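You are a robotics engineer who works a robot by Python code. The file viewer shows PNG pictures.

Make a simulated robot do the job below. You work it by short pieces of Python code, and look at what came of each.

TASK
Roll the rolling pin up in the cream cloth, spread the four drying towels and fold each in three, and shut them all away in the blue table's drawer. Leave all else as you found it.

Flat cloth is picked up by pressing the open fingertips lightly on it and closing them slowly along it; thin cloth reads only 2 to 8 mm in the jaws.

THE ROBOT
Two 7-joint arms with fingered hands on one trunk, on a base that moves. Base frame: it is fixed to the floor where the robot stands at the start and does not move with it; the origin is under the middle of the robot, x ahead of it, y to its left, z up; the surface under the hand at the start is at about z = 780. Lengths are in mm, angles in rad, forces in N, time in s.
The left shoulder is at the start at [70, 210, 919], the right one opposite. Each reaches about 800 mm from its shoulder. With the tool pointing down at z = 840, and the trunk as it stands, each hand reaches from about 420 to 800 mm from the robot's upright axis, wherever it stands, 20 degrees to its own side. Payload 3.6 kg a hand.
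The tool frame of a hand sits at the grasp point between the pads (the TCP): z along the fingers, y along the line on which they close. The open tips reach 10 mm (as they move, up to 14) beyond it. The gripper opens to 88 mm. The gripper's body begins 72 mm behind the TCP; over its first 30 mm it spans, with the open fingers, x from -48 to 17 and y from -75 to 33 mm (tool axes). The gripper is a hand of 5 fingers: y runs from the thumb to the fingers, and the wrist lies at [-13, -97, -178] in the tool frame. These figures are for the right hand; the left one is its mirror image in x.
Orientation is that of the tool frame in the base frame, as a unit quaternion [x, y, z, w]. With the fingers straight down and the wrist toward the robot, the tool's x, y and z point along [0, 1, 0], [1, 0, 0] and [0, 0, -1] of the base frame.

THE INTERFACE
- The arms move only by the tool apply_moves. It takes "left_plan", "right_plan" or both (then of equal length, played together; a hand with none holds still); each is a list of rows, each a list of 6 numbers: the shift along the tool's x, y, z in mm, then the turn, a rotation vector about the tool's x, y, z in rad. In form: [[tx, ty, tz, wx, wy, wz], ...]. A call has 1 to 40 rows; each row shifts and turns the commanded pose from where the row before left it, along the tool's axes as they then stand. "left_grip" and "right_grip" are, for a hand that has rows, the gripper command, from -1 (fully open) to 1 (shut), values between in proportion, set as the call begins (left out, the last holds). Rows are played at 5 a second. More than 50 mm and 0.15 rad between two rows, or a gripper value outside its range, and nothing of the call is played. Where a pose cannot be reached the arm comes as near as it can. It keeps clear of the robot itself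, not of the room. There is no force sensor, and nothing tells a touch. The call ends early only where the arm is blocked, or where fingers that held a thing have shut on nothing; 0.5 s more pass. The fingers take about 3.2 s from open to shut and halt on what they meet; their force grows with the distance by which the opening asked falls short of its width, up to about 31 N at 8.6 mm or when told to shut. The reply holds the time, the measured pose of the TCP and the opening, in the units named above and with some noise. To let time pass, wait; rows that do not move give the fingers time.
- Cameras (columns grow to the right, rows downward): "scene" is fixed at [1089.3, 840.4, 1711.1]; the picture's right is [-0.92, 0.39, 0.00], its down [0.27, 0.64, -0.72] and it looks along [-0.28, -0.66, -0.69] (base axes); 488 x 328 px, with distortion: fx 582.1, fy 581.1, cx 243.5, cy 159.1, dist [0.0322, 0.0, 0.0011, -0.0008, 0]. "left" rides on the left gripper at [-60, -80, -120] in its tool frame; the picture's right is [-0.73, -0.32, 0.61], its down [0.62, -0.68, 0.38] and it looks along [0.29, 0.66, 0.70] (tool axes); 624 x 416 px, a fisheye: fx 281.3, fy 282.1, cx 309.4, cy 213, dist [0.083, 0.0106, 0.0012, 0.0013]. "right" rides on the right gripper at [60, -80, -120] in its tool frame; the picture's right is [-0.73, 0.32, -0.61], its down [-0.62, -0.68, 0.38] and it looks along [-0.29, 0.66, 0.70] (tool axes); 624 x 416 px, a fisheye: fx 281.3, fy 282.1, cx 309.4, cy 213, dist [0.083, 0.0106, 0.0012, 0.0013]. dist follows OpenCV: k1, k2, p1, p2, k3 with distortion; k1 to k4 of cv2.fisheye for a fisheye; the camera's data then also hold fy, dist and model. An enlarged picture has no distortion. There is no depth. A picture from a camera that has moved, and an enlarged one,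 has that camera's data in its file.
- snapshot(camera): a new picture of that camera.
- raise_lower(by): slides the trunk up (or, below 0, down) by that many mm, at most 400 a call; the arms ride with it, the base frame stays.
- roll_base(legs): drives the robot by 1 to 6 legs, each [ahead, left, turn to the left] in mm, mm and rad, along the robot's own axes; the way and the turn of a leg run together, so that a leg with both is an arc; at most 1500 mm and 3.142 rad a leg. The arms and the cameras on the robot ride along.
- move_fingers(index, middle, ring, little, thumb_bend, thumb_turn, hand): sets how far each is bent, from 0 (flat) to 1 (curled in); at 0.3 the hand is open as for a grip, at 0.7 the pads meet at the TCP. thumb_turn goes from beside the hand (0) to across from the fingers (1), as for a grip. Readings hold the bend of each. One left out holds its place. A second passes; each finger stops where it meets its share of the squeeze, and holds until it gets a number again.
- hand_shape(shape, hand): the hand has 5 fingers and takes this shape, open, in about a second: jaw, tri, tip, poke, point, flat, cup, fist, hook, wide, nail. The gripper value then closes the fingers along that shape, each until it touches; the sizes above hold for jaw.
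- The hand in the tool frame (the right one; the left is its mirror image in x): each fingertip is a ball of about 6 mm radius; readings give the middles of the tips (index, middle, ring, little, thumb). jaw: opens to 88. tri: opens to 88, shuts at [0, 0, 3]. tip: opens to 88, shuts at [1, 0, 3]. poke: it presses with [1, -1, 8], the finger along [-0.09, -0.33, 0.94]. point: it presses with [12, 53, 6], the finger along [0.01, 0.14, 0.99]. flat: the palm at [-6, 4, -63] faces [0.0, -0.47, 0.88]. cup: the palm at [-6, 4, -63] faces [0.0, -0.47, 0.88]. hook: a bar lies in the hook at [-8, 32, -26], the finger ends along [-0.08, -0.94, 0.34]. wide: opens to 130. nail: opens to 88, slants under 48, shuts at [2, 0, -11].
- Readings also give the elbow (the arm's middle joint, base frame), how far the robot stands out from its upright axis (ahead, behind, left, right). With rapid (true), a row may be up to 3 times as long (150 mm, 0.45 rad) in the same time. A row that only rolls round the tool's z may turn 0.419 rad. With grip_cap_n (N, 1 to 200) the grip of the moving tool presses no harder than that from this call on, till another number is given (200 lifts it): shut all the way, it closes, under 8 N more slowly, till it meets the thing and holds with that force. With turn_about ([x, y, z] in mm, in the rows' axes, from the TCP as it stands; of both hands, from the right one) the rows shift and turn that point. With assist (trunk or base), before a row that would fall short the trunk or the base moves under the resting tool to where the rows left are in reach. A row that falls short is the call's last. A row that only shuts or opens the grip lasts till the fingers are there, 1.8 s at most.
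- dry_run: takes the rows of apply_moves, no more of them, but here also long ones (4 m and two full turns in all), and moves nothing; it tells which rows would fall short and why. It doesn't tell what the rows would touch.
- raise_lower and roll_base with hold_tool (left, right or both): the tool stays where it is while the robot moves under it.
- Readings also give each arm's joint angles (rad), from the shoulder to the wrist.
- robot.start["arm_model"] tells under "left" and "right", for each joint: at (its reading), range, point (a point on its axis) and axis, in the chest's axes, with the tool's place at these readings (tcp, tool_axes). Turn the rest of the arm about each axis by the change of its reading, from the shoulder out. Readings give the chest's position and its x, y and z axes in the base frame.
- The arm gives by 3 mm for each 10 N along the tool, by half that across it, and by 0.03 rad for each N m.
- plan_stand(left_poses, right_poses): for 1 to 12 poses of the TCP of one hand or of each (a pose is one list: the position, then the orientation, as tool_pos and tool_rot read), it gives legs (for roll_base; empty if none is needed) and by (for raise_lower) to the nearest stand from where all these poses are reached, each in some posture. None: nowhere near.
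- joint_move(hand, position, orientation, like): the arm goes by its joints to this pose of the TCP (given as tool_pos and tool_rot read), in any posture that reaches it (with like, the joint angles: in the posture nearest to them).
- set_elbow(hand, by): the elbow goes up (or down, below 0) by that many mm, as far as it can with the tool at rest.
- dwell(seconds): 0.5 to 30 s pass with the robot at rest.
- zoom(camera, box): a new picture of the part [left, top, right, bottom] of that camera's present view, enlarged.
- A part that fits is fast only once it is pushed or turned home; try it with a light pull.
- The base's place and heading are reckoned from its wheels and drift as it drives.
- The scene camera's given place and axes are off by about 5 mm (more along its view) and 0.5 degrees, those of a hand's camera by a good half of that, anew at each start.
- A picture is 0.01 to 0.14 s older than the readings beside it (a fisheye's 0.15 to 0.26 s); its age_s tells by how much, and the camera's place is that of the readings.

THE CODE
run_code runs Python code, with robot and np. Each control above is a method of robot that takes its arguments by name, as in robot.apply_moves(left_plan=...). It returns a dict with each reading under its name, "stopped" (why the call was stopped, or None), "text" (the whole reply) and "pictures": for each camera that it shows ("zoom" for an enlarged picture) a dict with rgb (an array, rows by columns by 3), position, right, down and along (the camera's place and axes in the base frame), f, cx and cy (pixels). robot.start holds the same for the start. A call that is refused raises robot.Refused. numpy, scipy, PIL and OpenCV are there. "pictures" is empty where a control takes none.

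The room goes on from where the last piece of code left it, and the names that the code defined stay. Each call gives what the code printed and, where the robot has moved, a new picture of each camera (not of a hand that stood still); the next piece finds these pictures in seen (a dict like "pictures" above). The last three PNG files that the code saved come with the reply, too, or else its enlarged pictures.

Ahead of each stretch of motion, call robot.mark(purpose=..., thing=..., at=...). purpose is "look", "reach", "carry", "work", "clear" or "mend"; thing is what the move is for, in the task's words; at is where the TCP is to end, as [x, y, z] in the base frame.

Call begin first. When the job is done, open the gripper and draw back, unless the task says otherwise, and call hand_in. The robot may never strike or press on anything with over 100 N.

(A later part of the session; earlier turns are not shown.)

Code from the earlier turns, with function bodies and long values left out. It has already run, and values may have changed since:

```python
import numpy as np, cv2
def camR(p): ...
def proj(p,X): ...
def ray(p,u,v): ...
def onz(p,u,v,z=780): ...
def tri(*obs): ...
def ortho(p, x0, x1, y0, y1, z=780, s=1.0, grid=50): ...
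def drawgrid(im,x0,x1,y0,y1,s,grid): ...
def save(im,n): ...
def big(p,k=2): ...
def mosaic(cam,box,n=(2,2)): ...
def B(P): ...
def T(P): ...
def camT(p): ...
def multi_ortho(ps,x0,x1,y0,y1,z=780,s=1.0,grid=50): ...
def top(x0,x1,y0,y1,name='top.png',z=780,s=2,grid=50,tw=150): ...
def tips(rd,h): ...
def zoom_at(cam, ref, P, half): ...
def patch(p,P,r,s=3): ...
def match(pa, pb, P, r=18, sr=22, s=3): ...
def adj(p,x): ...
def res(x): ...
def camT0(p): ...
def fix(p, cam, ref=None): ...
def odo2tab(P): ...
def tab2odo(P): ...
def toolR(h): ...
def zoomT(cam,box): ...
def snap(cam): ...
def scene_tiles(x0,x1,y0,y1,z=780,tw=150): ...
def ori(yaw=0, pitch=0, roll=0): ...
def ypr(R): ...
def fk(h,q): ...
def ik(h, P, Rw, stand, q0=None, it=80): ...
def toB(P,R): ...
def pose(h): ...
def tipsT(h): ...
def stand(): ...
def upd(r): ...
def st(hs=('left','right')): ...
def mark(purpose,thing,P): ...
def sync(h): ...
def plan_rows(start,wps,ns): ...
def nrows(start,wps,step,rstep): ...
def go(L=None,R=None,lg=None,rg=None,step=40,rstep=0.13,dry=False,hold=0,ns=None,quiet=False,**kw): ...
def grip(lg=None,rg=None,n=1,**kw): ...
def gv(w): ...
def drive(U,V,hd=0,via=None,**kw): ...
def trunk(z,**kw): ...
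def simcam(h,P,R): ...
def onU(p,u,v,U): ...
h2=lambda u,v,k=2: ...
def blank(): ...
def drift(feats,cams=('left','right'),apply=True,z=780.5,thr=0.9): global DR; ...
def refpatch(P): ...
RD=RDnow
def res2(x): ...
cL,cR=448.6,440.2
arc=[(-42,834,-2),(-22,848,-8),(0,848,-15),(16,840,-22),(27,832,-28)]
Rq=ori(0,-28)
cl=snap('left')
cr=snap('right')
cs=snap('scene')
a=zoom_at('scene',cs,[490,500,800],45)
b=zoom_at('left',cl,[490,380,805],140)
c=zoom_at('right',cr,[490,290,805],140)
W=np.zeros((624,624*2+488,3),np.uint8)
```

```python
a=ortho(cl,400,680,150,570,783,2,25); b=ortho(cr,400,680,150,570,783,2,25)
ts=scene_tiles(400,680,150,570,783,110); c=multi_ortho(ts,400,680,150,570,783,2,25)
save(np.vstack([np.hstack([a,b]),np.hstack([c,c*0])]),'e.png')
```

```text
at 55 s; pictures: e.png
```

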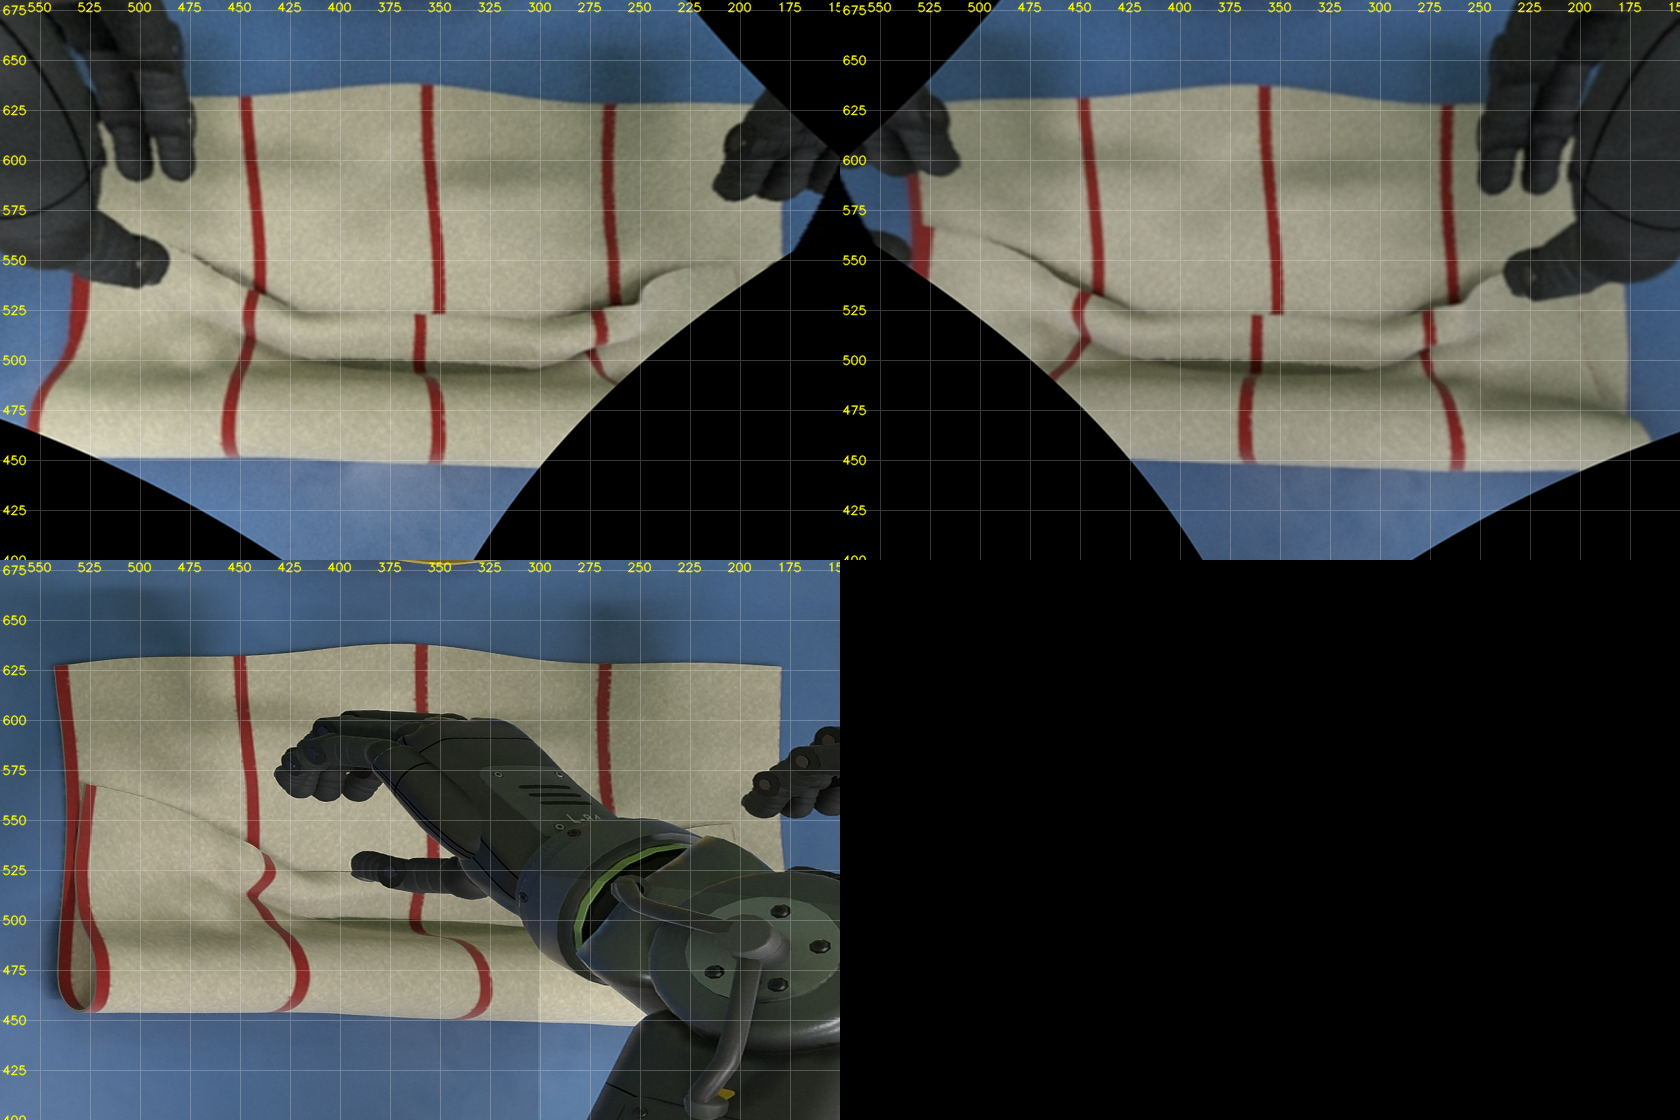

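```python
mark('work','rolling pin in the cream cloth',[440,373,790])
upd(robot.hand_shape(shape='flat',hand='right')); print(RD['right_fingertips'],RD['right_bend'])
Rf=ori(0,28)
for U in(380,440,600,690): print(U,np.round(ik('right',[U,373,762],Rf,stand(),RD['right_joint angles'])[1:4],2),np.round(ik('right',[U,373,762],ori(15,28),stand(),RD['right_joint angles'])[1:4],2))
go(R=[([440,373,795],Rf),([440,373,762],Rf),([380,373,762],Rf),([690,373,762],Rf)],dry=True)
go(R=[([440,373,795],ori(15,28)),([440,373,762],ori(15,28)),([380,373,762],ori(15,28)),([690,373,762],ori(15,28))],dry=True)
blank()
```

```text
[[9.8, 76.9, -16.2], [-8.9, 86.9, -14.1], [-27.3, 79.9, -17.0], [-44.5, 59.2, -27.0], [39.2, 45.6, -38.6]] [0.06, 0.01, 0.02, 0.11, 0.34, 0.19]
380 [0.   0.   0.03] [0.   0.   0.03]
440 [0.   0.   0.03] [0.  0.  0.2]
600 [0.  0.  0.4] [0.   0.   0.67]
690 [10.93  0.01  0.05] [4.44 0.   0.16]
18 rows: right hand would fall short: row 18 (row 18: the arm is stretched; short by 9.0 mm and 0.0 rad; the last pose is in reach with the trunk moved by -50.0 mm; with assist the robot looks for a place from which the rows are in reach)
right fingertips at the last pose, as now bent (base frame): [[839.0, 54.0, 813.0], [840.0, 32.0, 816.0], [825.0, 19.0, 816.0], [798.0, 11.0, 814.0], [814.0, 95.0, 818.0]]
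18 rows: right hand would fall short: row 18 (row 18: the arm is stretched; short by 5.0 mm and 0.0 rad; the last pose is in reach with the trunk moved by -50.0 mm; with assist the robot looks for a place from which the rows are in reach)
right fingertips at the last pose, as now bent (base frame): [[840.0, 70.0, 813.0], [847.0, 50.0, 816.0], [836.0, 33.0, 816.0], [812.0, 19.0, 813.0], [806.0, 103.0, 817.0]]
at 56 s; pictures: scene, right, a.png
```

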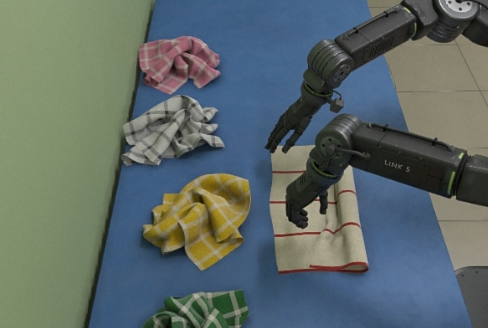

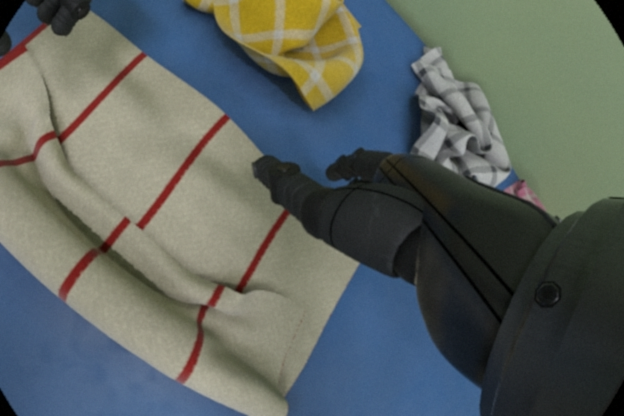

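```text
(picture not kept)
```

```python
Rf=ori(0,34)
go(L=[([490,560,900],ori(-10,-10)),([420,610,900],ori(-20,0))],R=[([500,320,850],ori(0,8)),([453,371,792],Rf)],step=35)
go(R=[([453,371,772],Rf),([453,371,766],Rf)],step=[8,3]); print(RD['right_fingertips'],RD['right_bend']); st(['right'])
cl=snap('left'); cs=snap('scene')
a=zoom_at('scene',cs,[440,380,820],60); b=zoom_at('left',cl,[430,380,820],90)
W=np.zeros((654,976+624,3),np.uint8); W[:,:976]=big(a,2)[:654]; W[:624,976:]=b['rgb']; save(W,'d.png')
```

```text
left [420.3 610.9 900.1] [-19.8  -0.1   0.2] err [0.3 0.9 0.1] gap 22.3
right [451.6 371.7 792.8] [-0.  34.   0.1] err [-1.4  0.7  0.8] gap 0.0
right [452.6 370.6 767.1] [-0.  33.9  0.2] err [-0.4 -0.4  1.1] gap 0.0
[[9.5, 79.4, -16.9], [-9.3, 86.3, -12.8], [-26.9, 82.1, -19.7], [-46.0, 64.5, -30.5], [34.7, 49.0, -39.8]] [0.01, 0.01, 0.0, 0.0, 0.32, 0.0]
right [452.6 370.6 767.1] [-0.  33.9  0.2] gap 0.0 q [ 1.83  0.02 -2.39  1.88  0.37 -1.42  2.41]
stand [-100.9  362.2   -0.2 1020.1] t 61.3
at 61 s; pictures: scene, right, left, d.png
```

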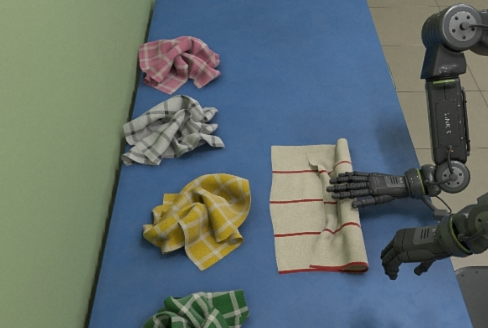

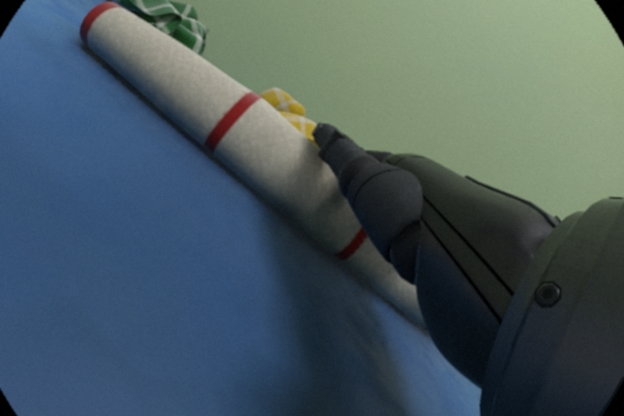

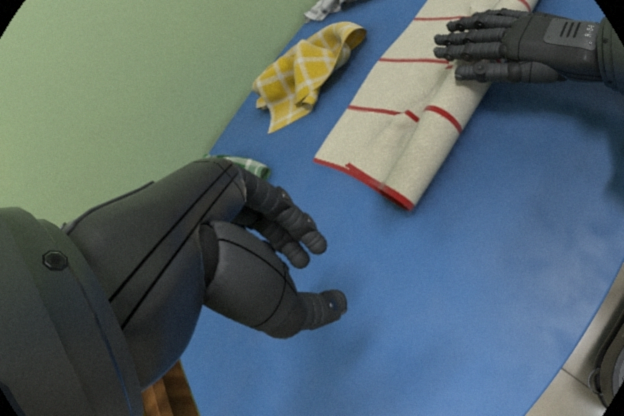

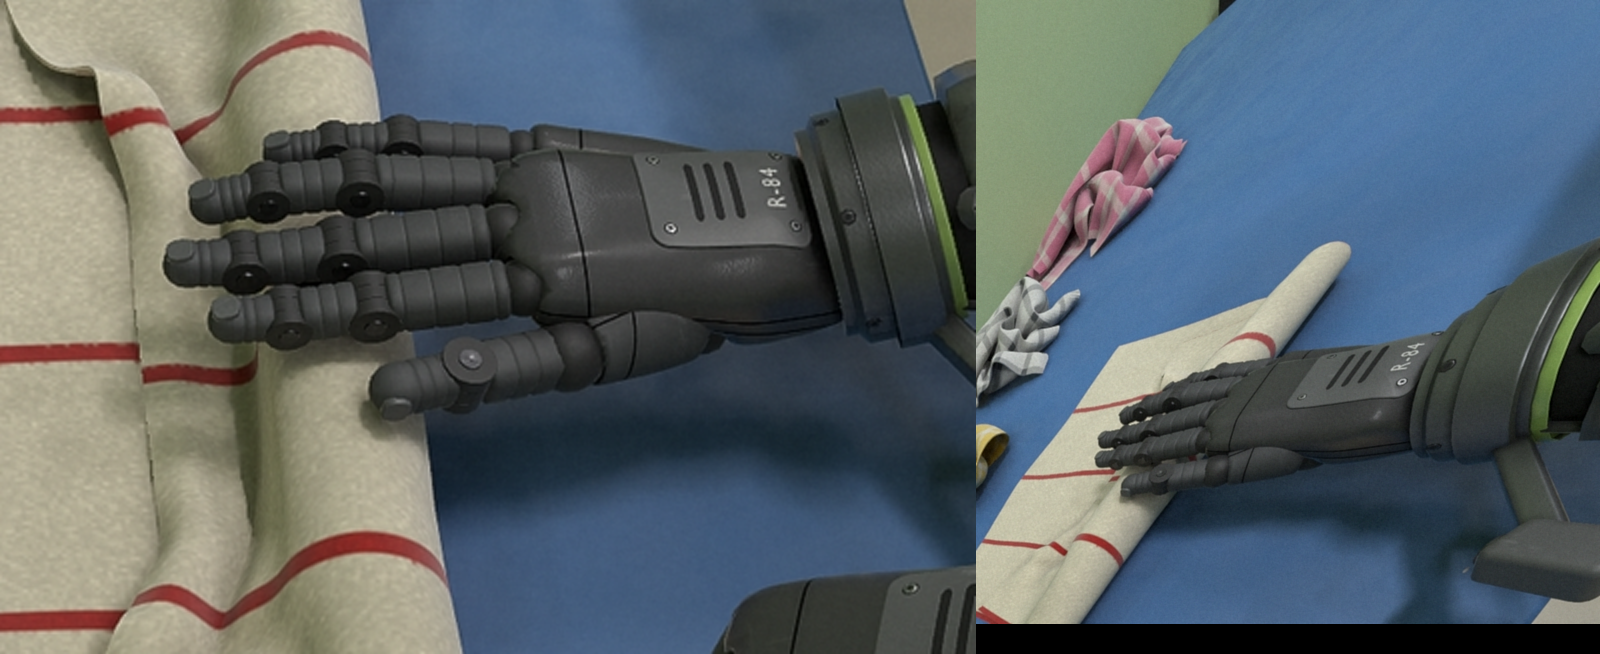

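```python
r=go(R=[([453,371,763],Rf),([400,371,763],Rf)],step=10,dry=True)
if 'every row is in reach' in r['text']:
    go(R=[([453,371,763],Rf)],step=10)
    go(R=[([400,371,763],Rf)],step=10); st(['right']); print(RD['right_bend'])
    cs=snap('scene'); save(big(zoom_at('scene',cs,[470,370,800],95),2),'d.png')
```

```text
7 rows: right hand would fall short: row 7 (row 7: joint 3, 6 at its end (1 is at the shoulder); short by 10.0 mm and 0.0 rad; another posture of the arm reaches the last pose; with assist the robot looks for a place from which the rows are in reach)
right fingertips at the last pose, as now bent (base frame): [[567.0, 169.0, 821.0], [567.0, 148.0, 822.0], [554.0, 134.0, 826.0], [527.0, 125.0, 825.0], [542.0, 206.0, 824.0]]
at 61 s; pictures: scene
```

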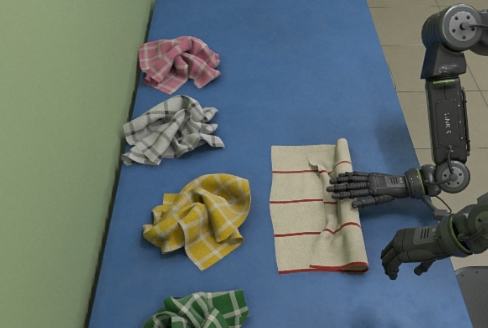

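```python
for yw,pt in((8,34),(12,33),(15,33)):
    Rt=ori(yw,pt); go(R=[([453,368,763],Rt),([400,368,763],Rt),([540,368,763],Rt)],step=10,dry=True)
blank()
```

```text
22 rows: every row is in reach
right fingertips at the last pose, as now bent (base frame): [[694.0, 118.0, 822.0], [698.0, 97.0, 823.0], [686.0, 82.0, 827.0], [661.0, 69.0, 826.0], [664.0, 151.0, 824.0]]
22 rows: every row is in reach
right fingertips at the last pose, as now bent (base frame): [[696.0, 121.0, 821.0], [701.0, 101.0, 822.0], [691.0, 85.0, 826.0], [666.0, 70.0, 825.0], [664.0, 152.0, 824.0]]
23 rows: every row is in reach
right fingertips at the last pose, as now bent (base frame): [[696.0, 125.0, 820.0], [702.0, 105.0, 821.0], [693.0, 88.0, 825.0], [669.0, 72.0, 824.0], [663.0, 154.0, 823.0]]
at 61 s; pictures: scene, a.png
```

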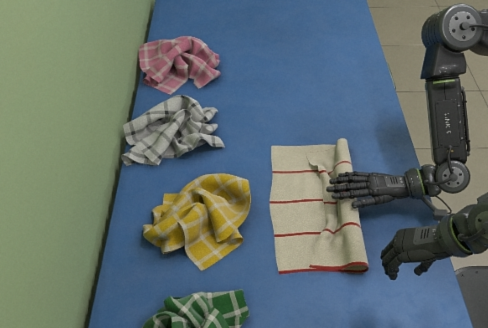

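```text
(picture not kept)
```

```python
Rf=ori(8,34)
go(R=[([453,368,767],Rf),([453,368,763],Rf)],step=10,rstep=0.08)
go(R=[([400,368,763],Rf)],step=10); st(['right']); print(RD['right_bend'])
cs=snap('scene'); save(big(zoom_at('scene',cs,[470,370,800],95),2),'d.png')
```

```text
right [452.2 368.  764.1] [ 8.1 33.8 -0.1] err [-0.8  0.   1.1] gap 0.0
right [400.5 367.7 764.6] [ 8.5 33.6 -0.3] err [ 0.5 -0.3  1.6] gap 80.5
right [400.5 367.7 764.6] [ 8.5 33.6 -0.3] gap 80.5 q [ 1.98 -0.1  -2.56  2.09  0.32 -1.42  2.66]
stand [-100.8  362.1   -0.2 1020. ] t 64.3
[0.0, 0.01, 0.0, 0.0, 0.32, 0.0]
at 64 s; pictures: scene, right, d.png
```

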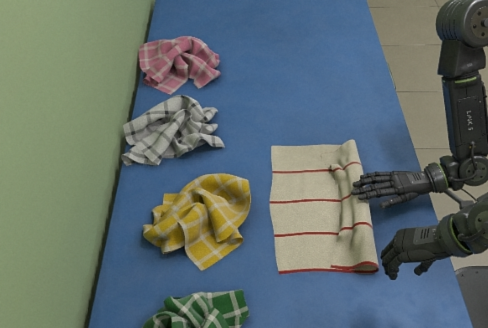

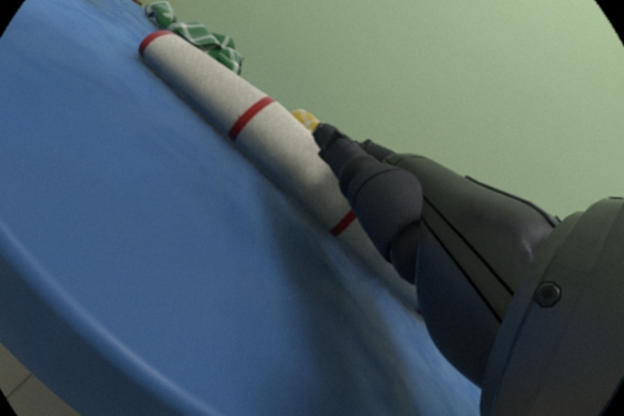

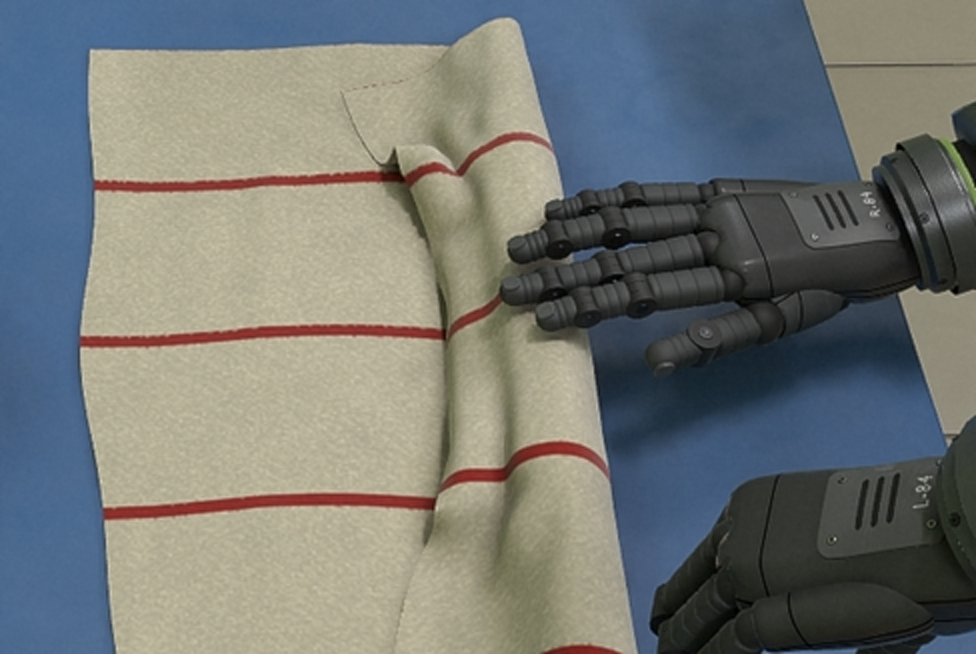

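```python
mark('work','rolling pin in the cream cloth',[535,368,763])
go(R=[([535,368,763],Rf)],step=10); st(['right']); print(RD['right_bend'])
cs=snap('scene'); save(big(zoom_at('scene',cs,[500,370,800],105),2),'d.png')
```

```text
right [532.4 369.7 770.2] [ 8.2 33.9  0.4] err [-2.6  1.7  7.2] gap 80.5
right [532.4 369.7 770.2] [ 8.2 33.9  0.4] gap 80.5 q [ 1.7   0.19 -2.25  1.61  0.17 -1.06  2.15]
stand [-100.9  362.2   -0.1 1019.3] t 67.7
[0.0, 0.02, 0.0, 0.0, 0.32, 0.01]
at 68 s; pictures: scene, right, d.png
```

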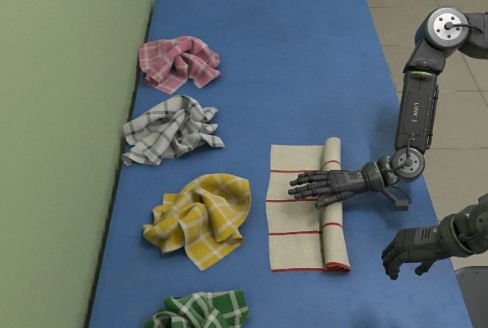

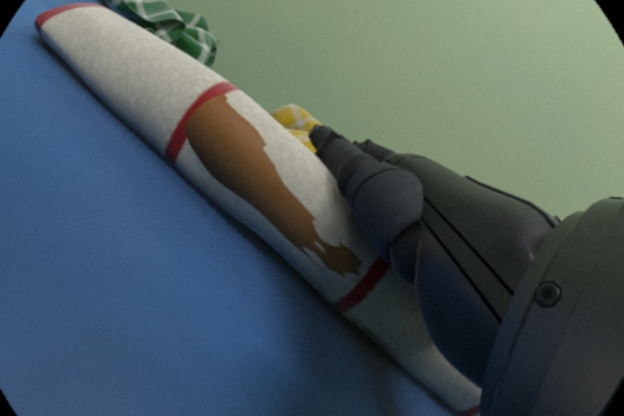

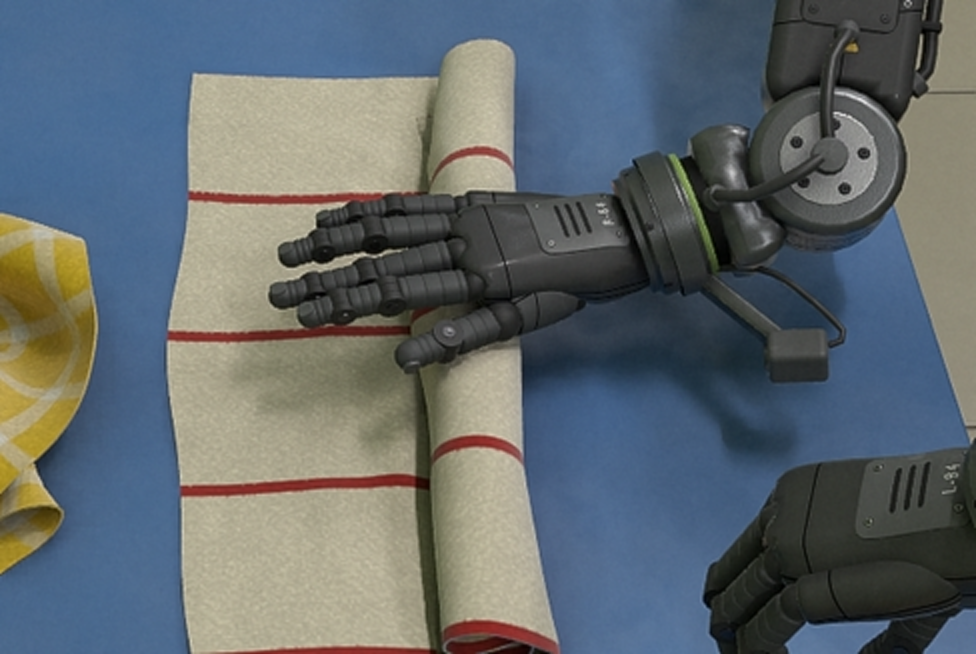

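```python
go(R=[([533,368,780],Rf),([520,368,792],Rf),([470,368,792],Rf)],step=[8,15,30]); st(['right'])
cs=snap('scene'); cl=snap('left'); cr=snap('right')
a=zoom_at('scene',cs,[510,480,800],45); b=zoom_at('left',cl,[510,420,800],100); c=zoom_at('right',cr,[500,420,800],140)
W=np.zeros((624,624*2+488,3),np.uint8); W[:a['rgb'].shape[0],:488]=a['rgb']; W[:,488:1112]=b['rgb']; W[:,1112:]=c['rgb']; save(W,'d.png')
```

```text
right [469.1 368.1 793.5] [ 8.3 33.9 -0. ] err [-0.9  0.1  1.5] gap 80.5
right [469.1 368.1 793.5] [ 8.3 33.9 -0. ] gap 80.5 q [ 1.73  0.28 -2.18  1.91  0.18 -1.3   2.1 ]
stand [-100.9  362.2   -0.2 1018.5] t 69.7
at 70 s; pictures: scene, right, d.png
```

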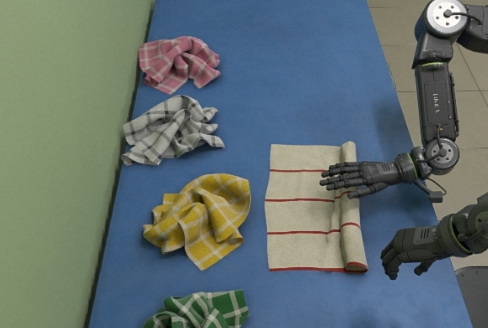

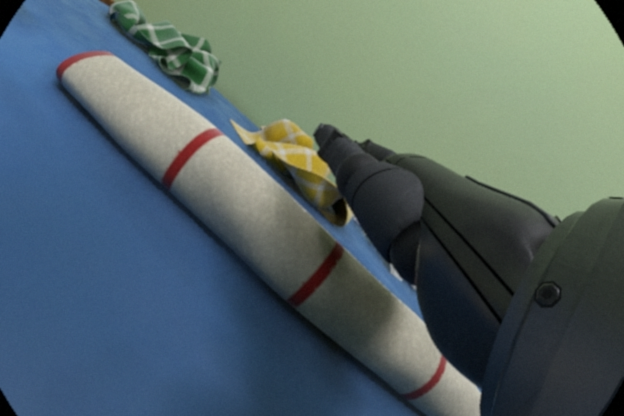

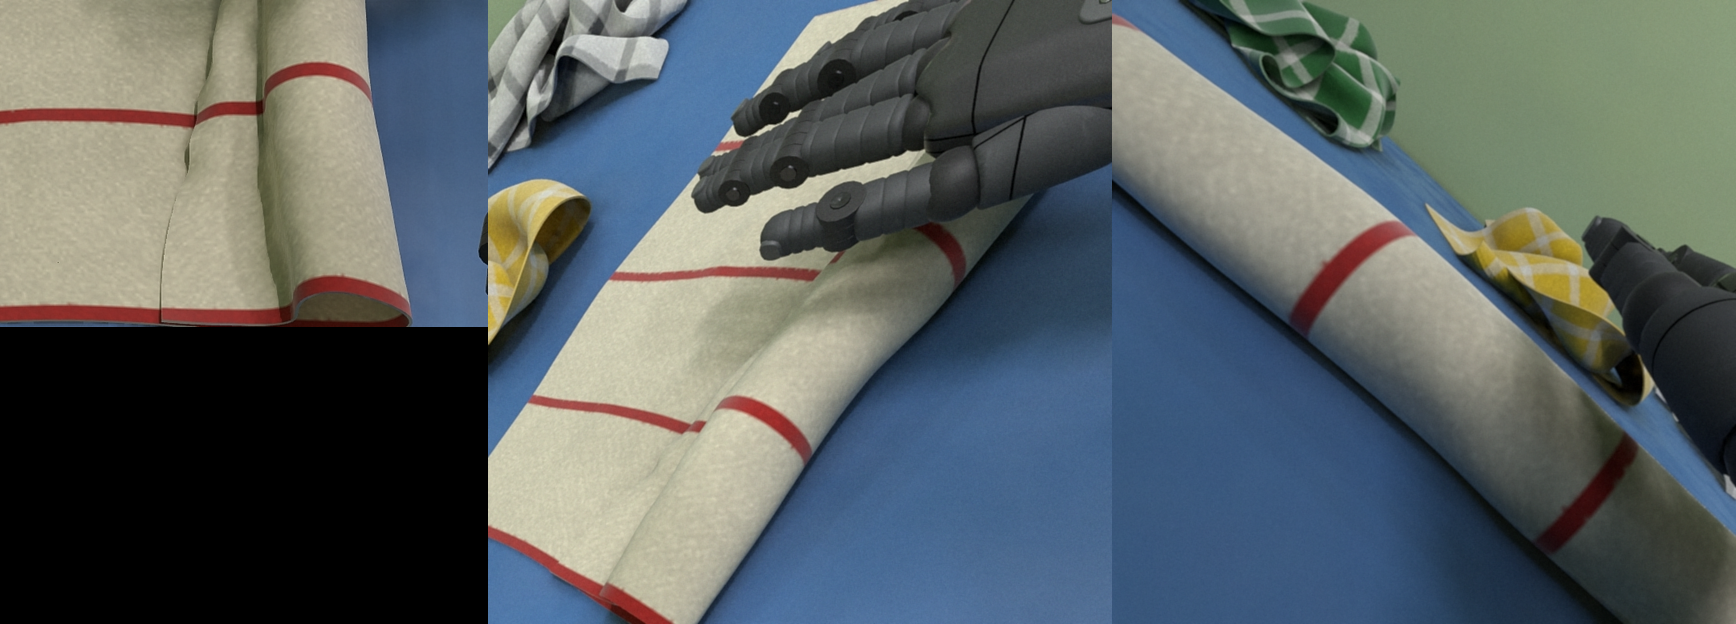

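```python
ts=scene_tiles(400,700,140,580,790,110); a=multi_ortho(ts,400,700,140,580,800,2,25); b=ortho(cl,400,700,140,580,800,2,25)
save(np.hstack([a,b]),'e.png')
```

```text
at 70 s; pictures: e.png
```

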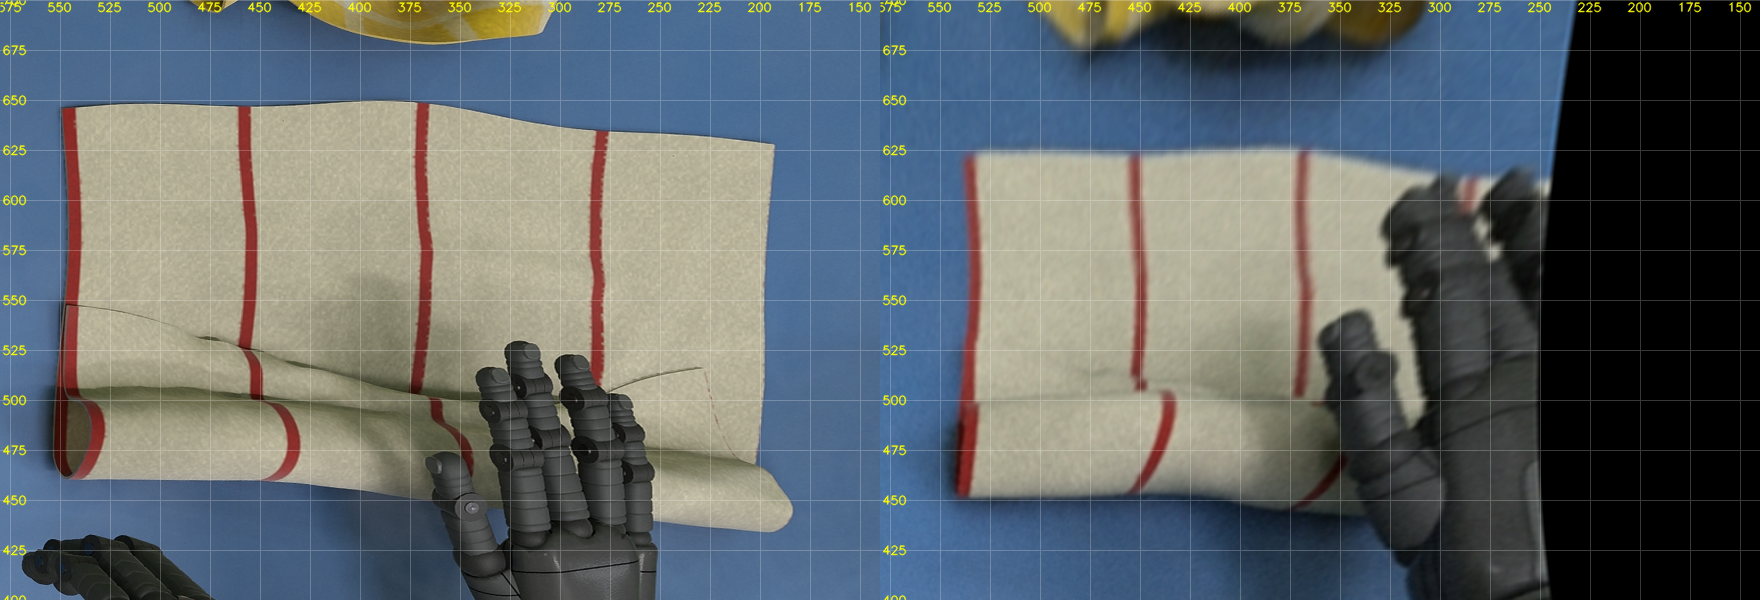

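```python
def stroke(U0,V0,z0,segs,dV=-0.06,want=2.6,ff=1.2,R=None):
    U,V,z=U0,V0,z0
    for s in segs:
        U+=s; V+=dV*s; z+=ff
        go(R=[([U,V,z],R)],step=11)
        p,_=pose('right'); z=p[2]-want if p[2]-z>1.6 else z-1.5-ff*0.5
    return U,V,z
mark('work','rolling pin in the cream cloth',[550,360,768])
go(R=[([425,366,785],Rf),([420,366,770],Rf),([420,366,763.3],Rf)],step=[30,10,4])
U,V,z=stroke(420,366,763,[44,44,42],R=Rf); print(U,V,z)
cs=snap('scene'); save(big(zoom_at('scene',cs,[520,370,800],105),2),'d.png')
```

```text
right [418.6 365.9 764.7] [ 8.3 34.  -0.1] err [-1.4 -0.1  1.4] gap 80.5
right [463.3 363.5 765.3] [ 8.2 33.9 -0.1] err [-0.7  0.2  1.1] gap 80.5
right [506.7 361.7 767.1] [ 8.2 34.1  0.2] err [-1.3  1.   3.8] gap 80.5
right [548.5 358.5 770.7] [ 8.1 33.8  0.5] err [-1.5  0.3  5. ] gap 80.5
550 358.20000000000005 768.0999999999998
at 76 s; pictures: scene, right, d.png
```

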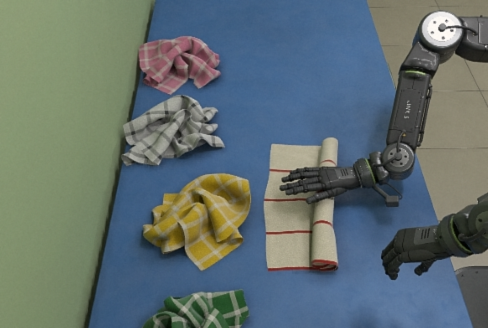

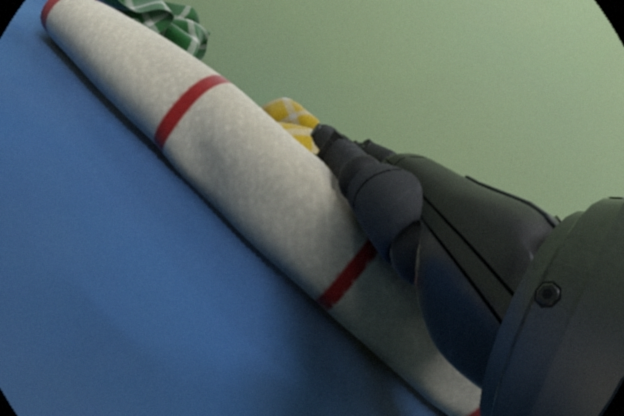

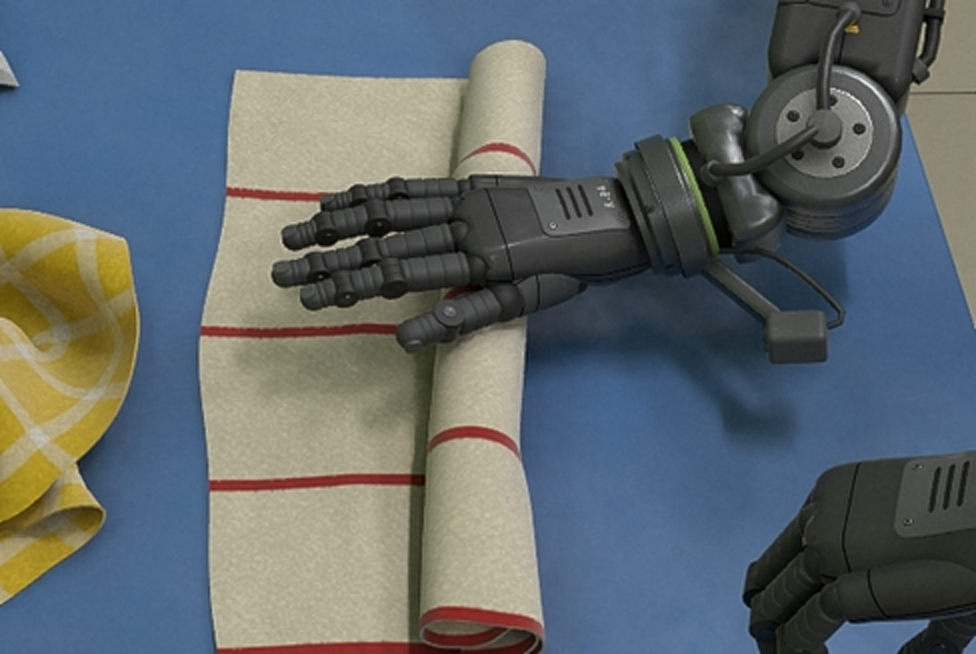

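```python
cl=snap('left')
ts=scene_tiles(400,720,140,580,790,110); a=multi_ortho(ts,400,720,140,580,802,2,25); b=ortho(cl,400,720,140,580,802,2,25)
save(np.hstack([a,b]),'e.png')
```

```text
at 76 s; pictures: e.png
```

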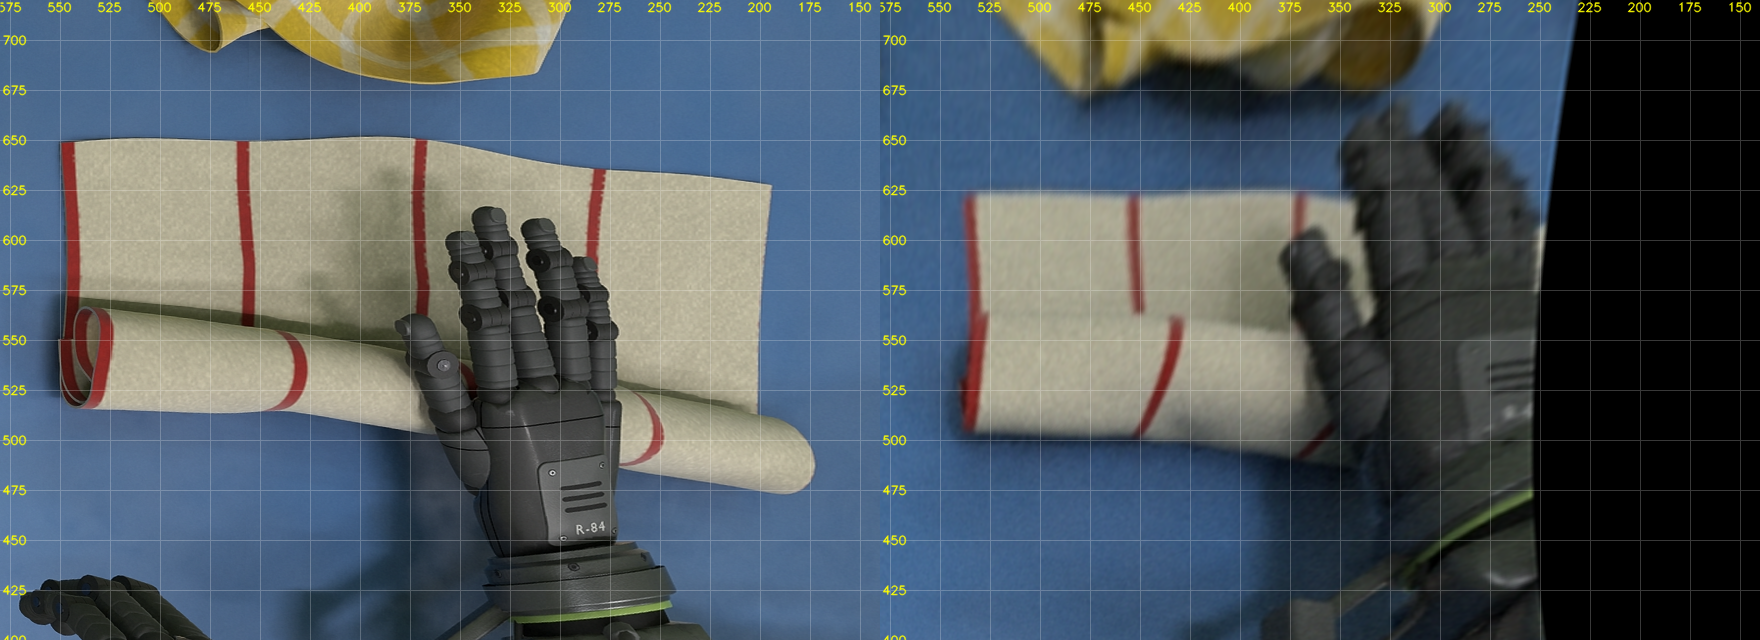

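```python
Rc=ori(-18,10)
mark('work','rolling pin in the cream cloth',[505,472,803])
go(L=[([470,510,835],Rc),([492,474,805],Rc),([505,472,803],Rc)],lg=1,step=[35,20,7])
go(R=[([550,358,776],Rf),([545,356,792],Rf),([490,338,792],Rf),([468,334,780],Rf)],step=[4,16,30,15])
cs=snap('scene'); cl=snap('left')
ts=scene_tiles(400,720,140,580,790,110); a=multi_ortho(ts,400,720,140,580,802,2,25); b=ortho(cl,400,720,140,580,802,2,25)
save(np.hstack([a,b]),'e.png')
```

```text
left [505.3 472.8 802.4] [-17.9   9.9   0.1] err [ 0.3  0.8 -0.6] gap 0.0
right [467.3 334.2 781.4] [ 8.3 33.9 -0. ] err [-0.7  0.2  1.4] gap 80.5
at 83 s; pictures: scene, right, left, e.png
```

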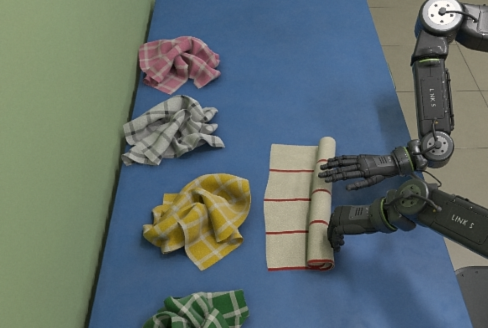

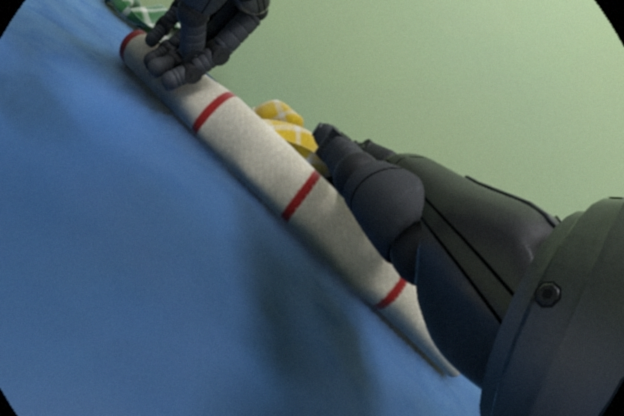

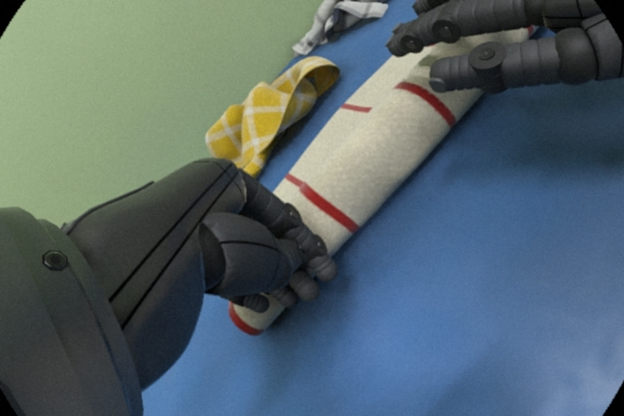

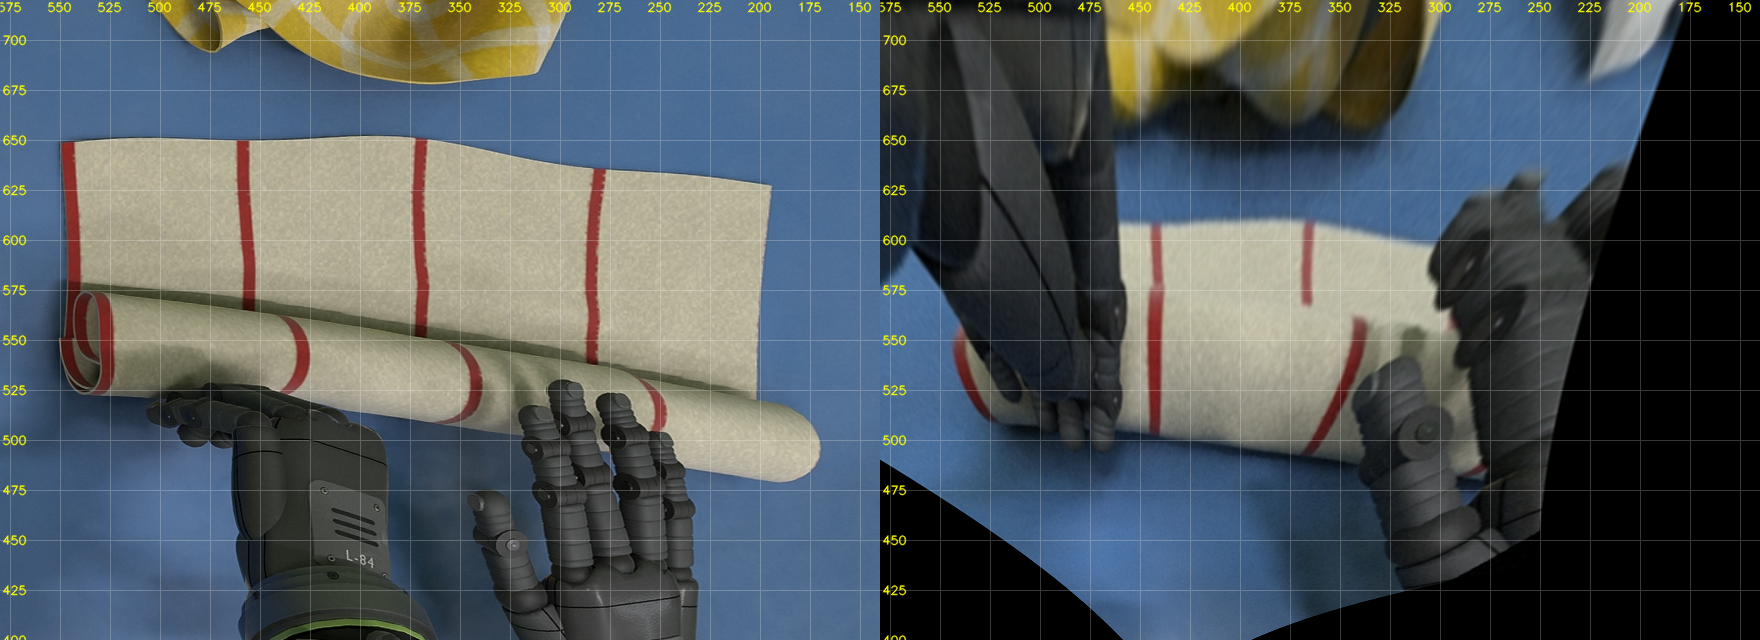

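```python
mark('work','rolling pin in the cream cloth',[610,334,768])
go(R=[([473,334,772],Rf),([473,334,766],Rf)],step=[10,3])
z=766; U=473
for s,yw in((45,11),(45,14),(45,16)):
    U+=s; z+=0.6; Rf=ori(yw,34); go(R=[([U,334,z],Rf)],step=11.3)
    p,_=pose('right'); z=p[2]-2.8 if p[2]-z>1.8 else z-2
ts=scene_tiles(440,760,140,580,790,110); a=multi_ortho(ts,440,760,140,580,802,2,25)
save(a,'e.png')
```

```text
right [472.  334.1 767. ] [ 8.3 33.9 -0. ] err [-1.   0.1  1. ] gap 80.5
right [517.5 334.6 768. ] [11.2 33.9 -0.3] err [-0.5  0.6  1.4] gap 80.5
right [562.2 334.1 767.7] [14.  34.   0.2] err [-0.8  0.1  2.5] gap 80.5
right [605.8 333.6 772.4] [15.7 33.7  0.7] err [-2.2 -0.4  6.9] gap 80.5
at 89 s; pictures: scene, right, e.png
```

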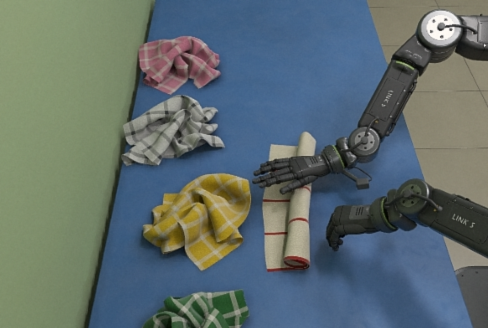

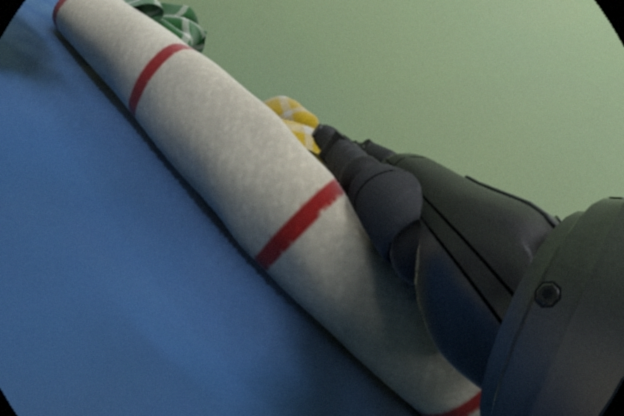

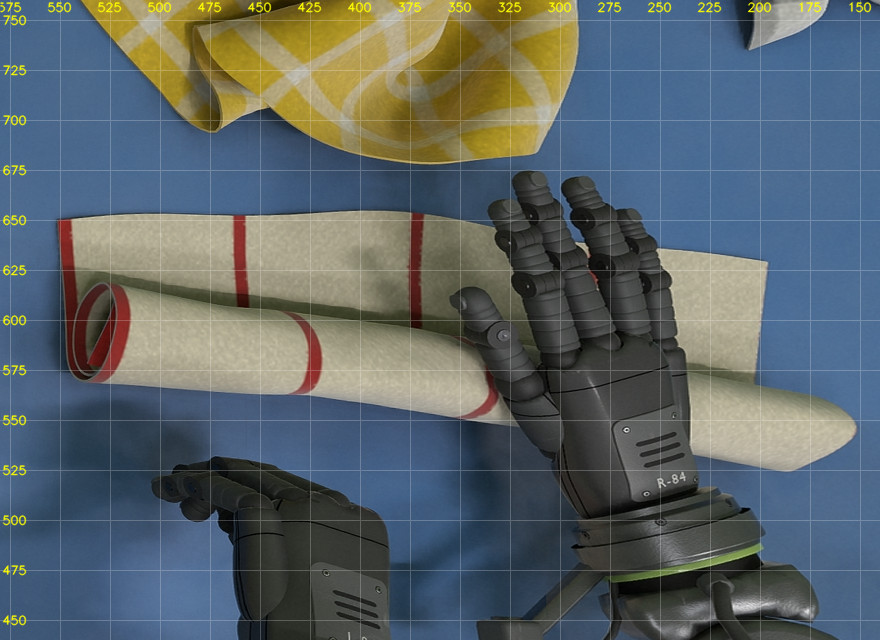

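```python
Rf=ori(10,34)
mark('work','rolling pin in the cream cloth',[630,340,768])
go(R=[([608,334,778],ori(16,34)),([603,334,793],ori(16,34)),([545,342,793],Rf),([522,345,780],Rf)],step=[4,16,30,15])
ts=scene_tiles(440,760,140,580,790,110); a=multi_ortho(ts,440,760,140,580,802,2,25)
save(a,'e.png')
```

```text
right [521.3 345.2 781.3] [10.1 34.3  0.1] err [-0.7  0.2  1.3] gap 80.5
at 92 s; pictures: scene, right, e.png
```

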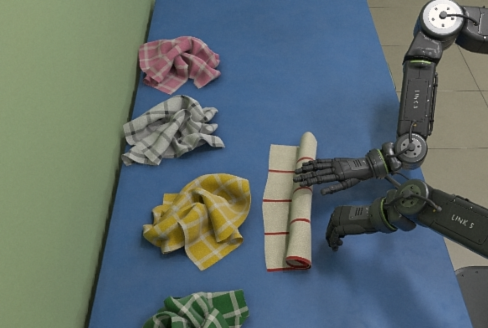

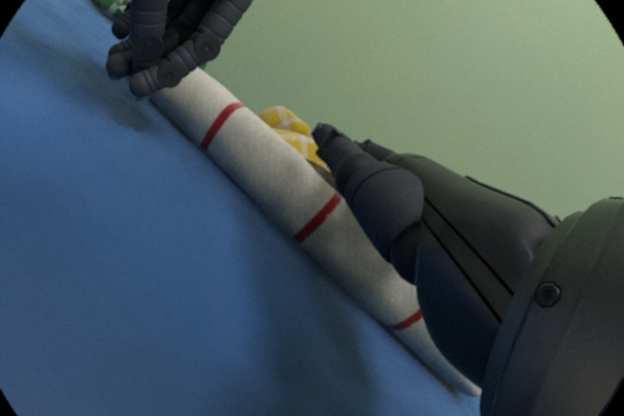

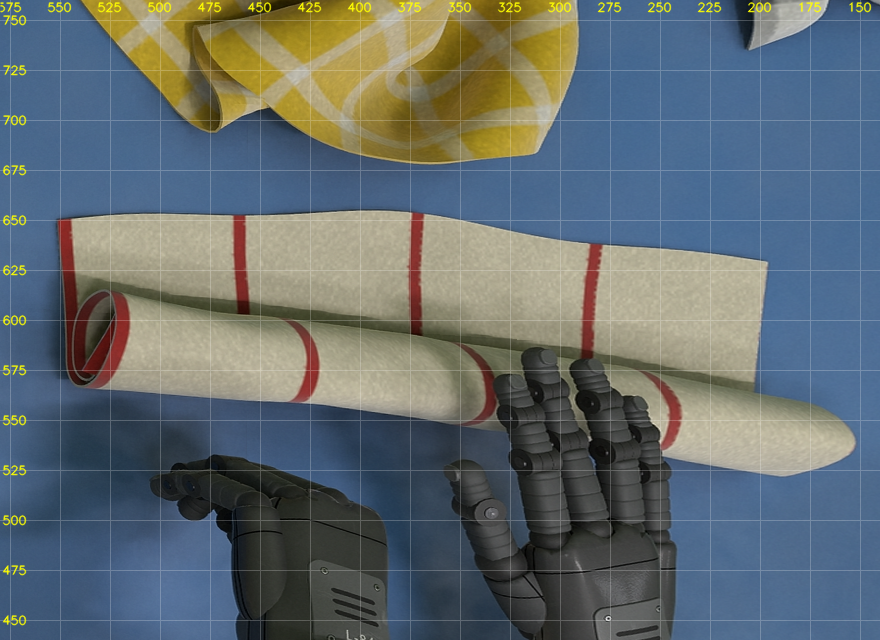

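```python
go(R=[([516,345,771],Rf),([516,345,763.5],Rf)],step=[10,4])
U,V,z=stroke(516,345,763.5,[42,42,40],dV=-0.1,want=3.2,ff=0.5,R=Rf)
ts=scene_tiles(500,760,120,580,790,110); a=multi_ortho(ts,500,760,120,580,802,2,25)
save(a,'e.png')
```

```text
right [514.9 345.5 765.4] [10.1 34.4  0.1] err [-1.1  0.5  1.9] gap 80.5
right [556.7 341.5 765.7] [10.2 34.2  0.2] err [-1.3  0.7  1.7] gap 80.5
right [599.  337.  766.9] [10.  34.4  0.5] err [-1.   0.4  3.9] gap 80.5
right [638.2 332.4 770.2] [ 9.9 34.2  0.8] err [-1.8 -0.2  6. ] gap 80.5
at 98 s; pictures: scene, right, e.png
```

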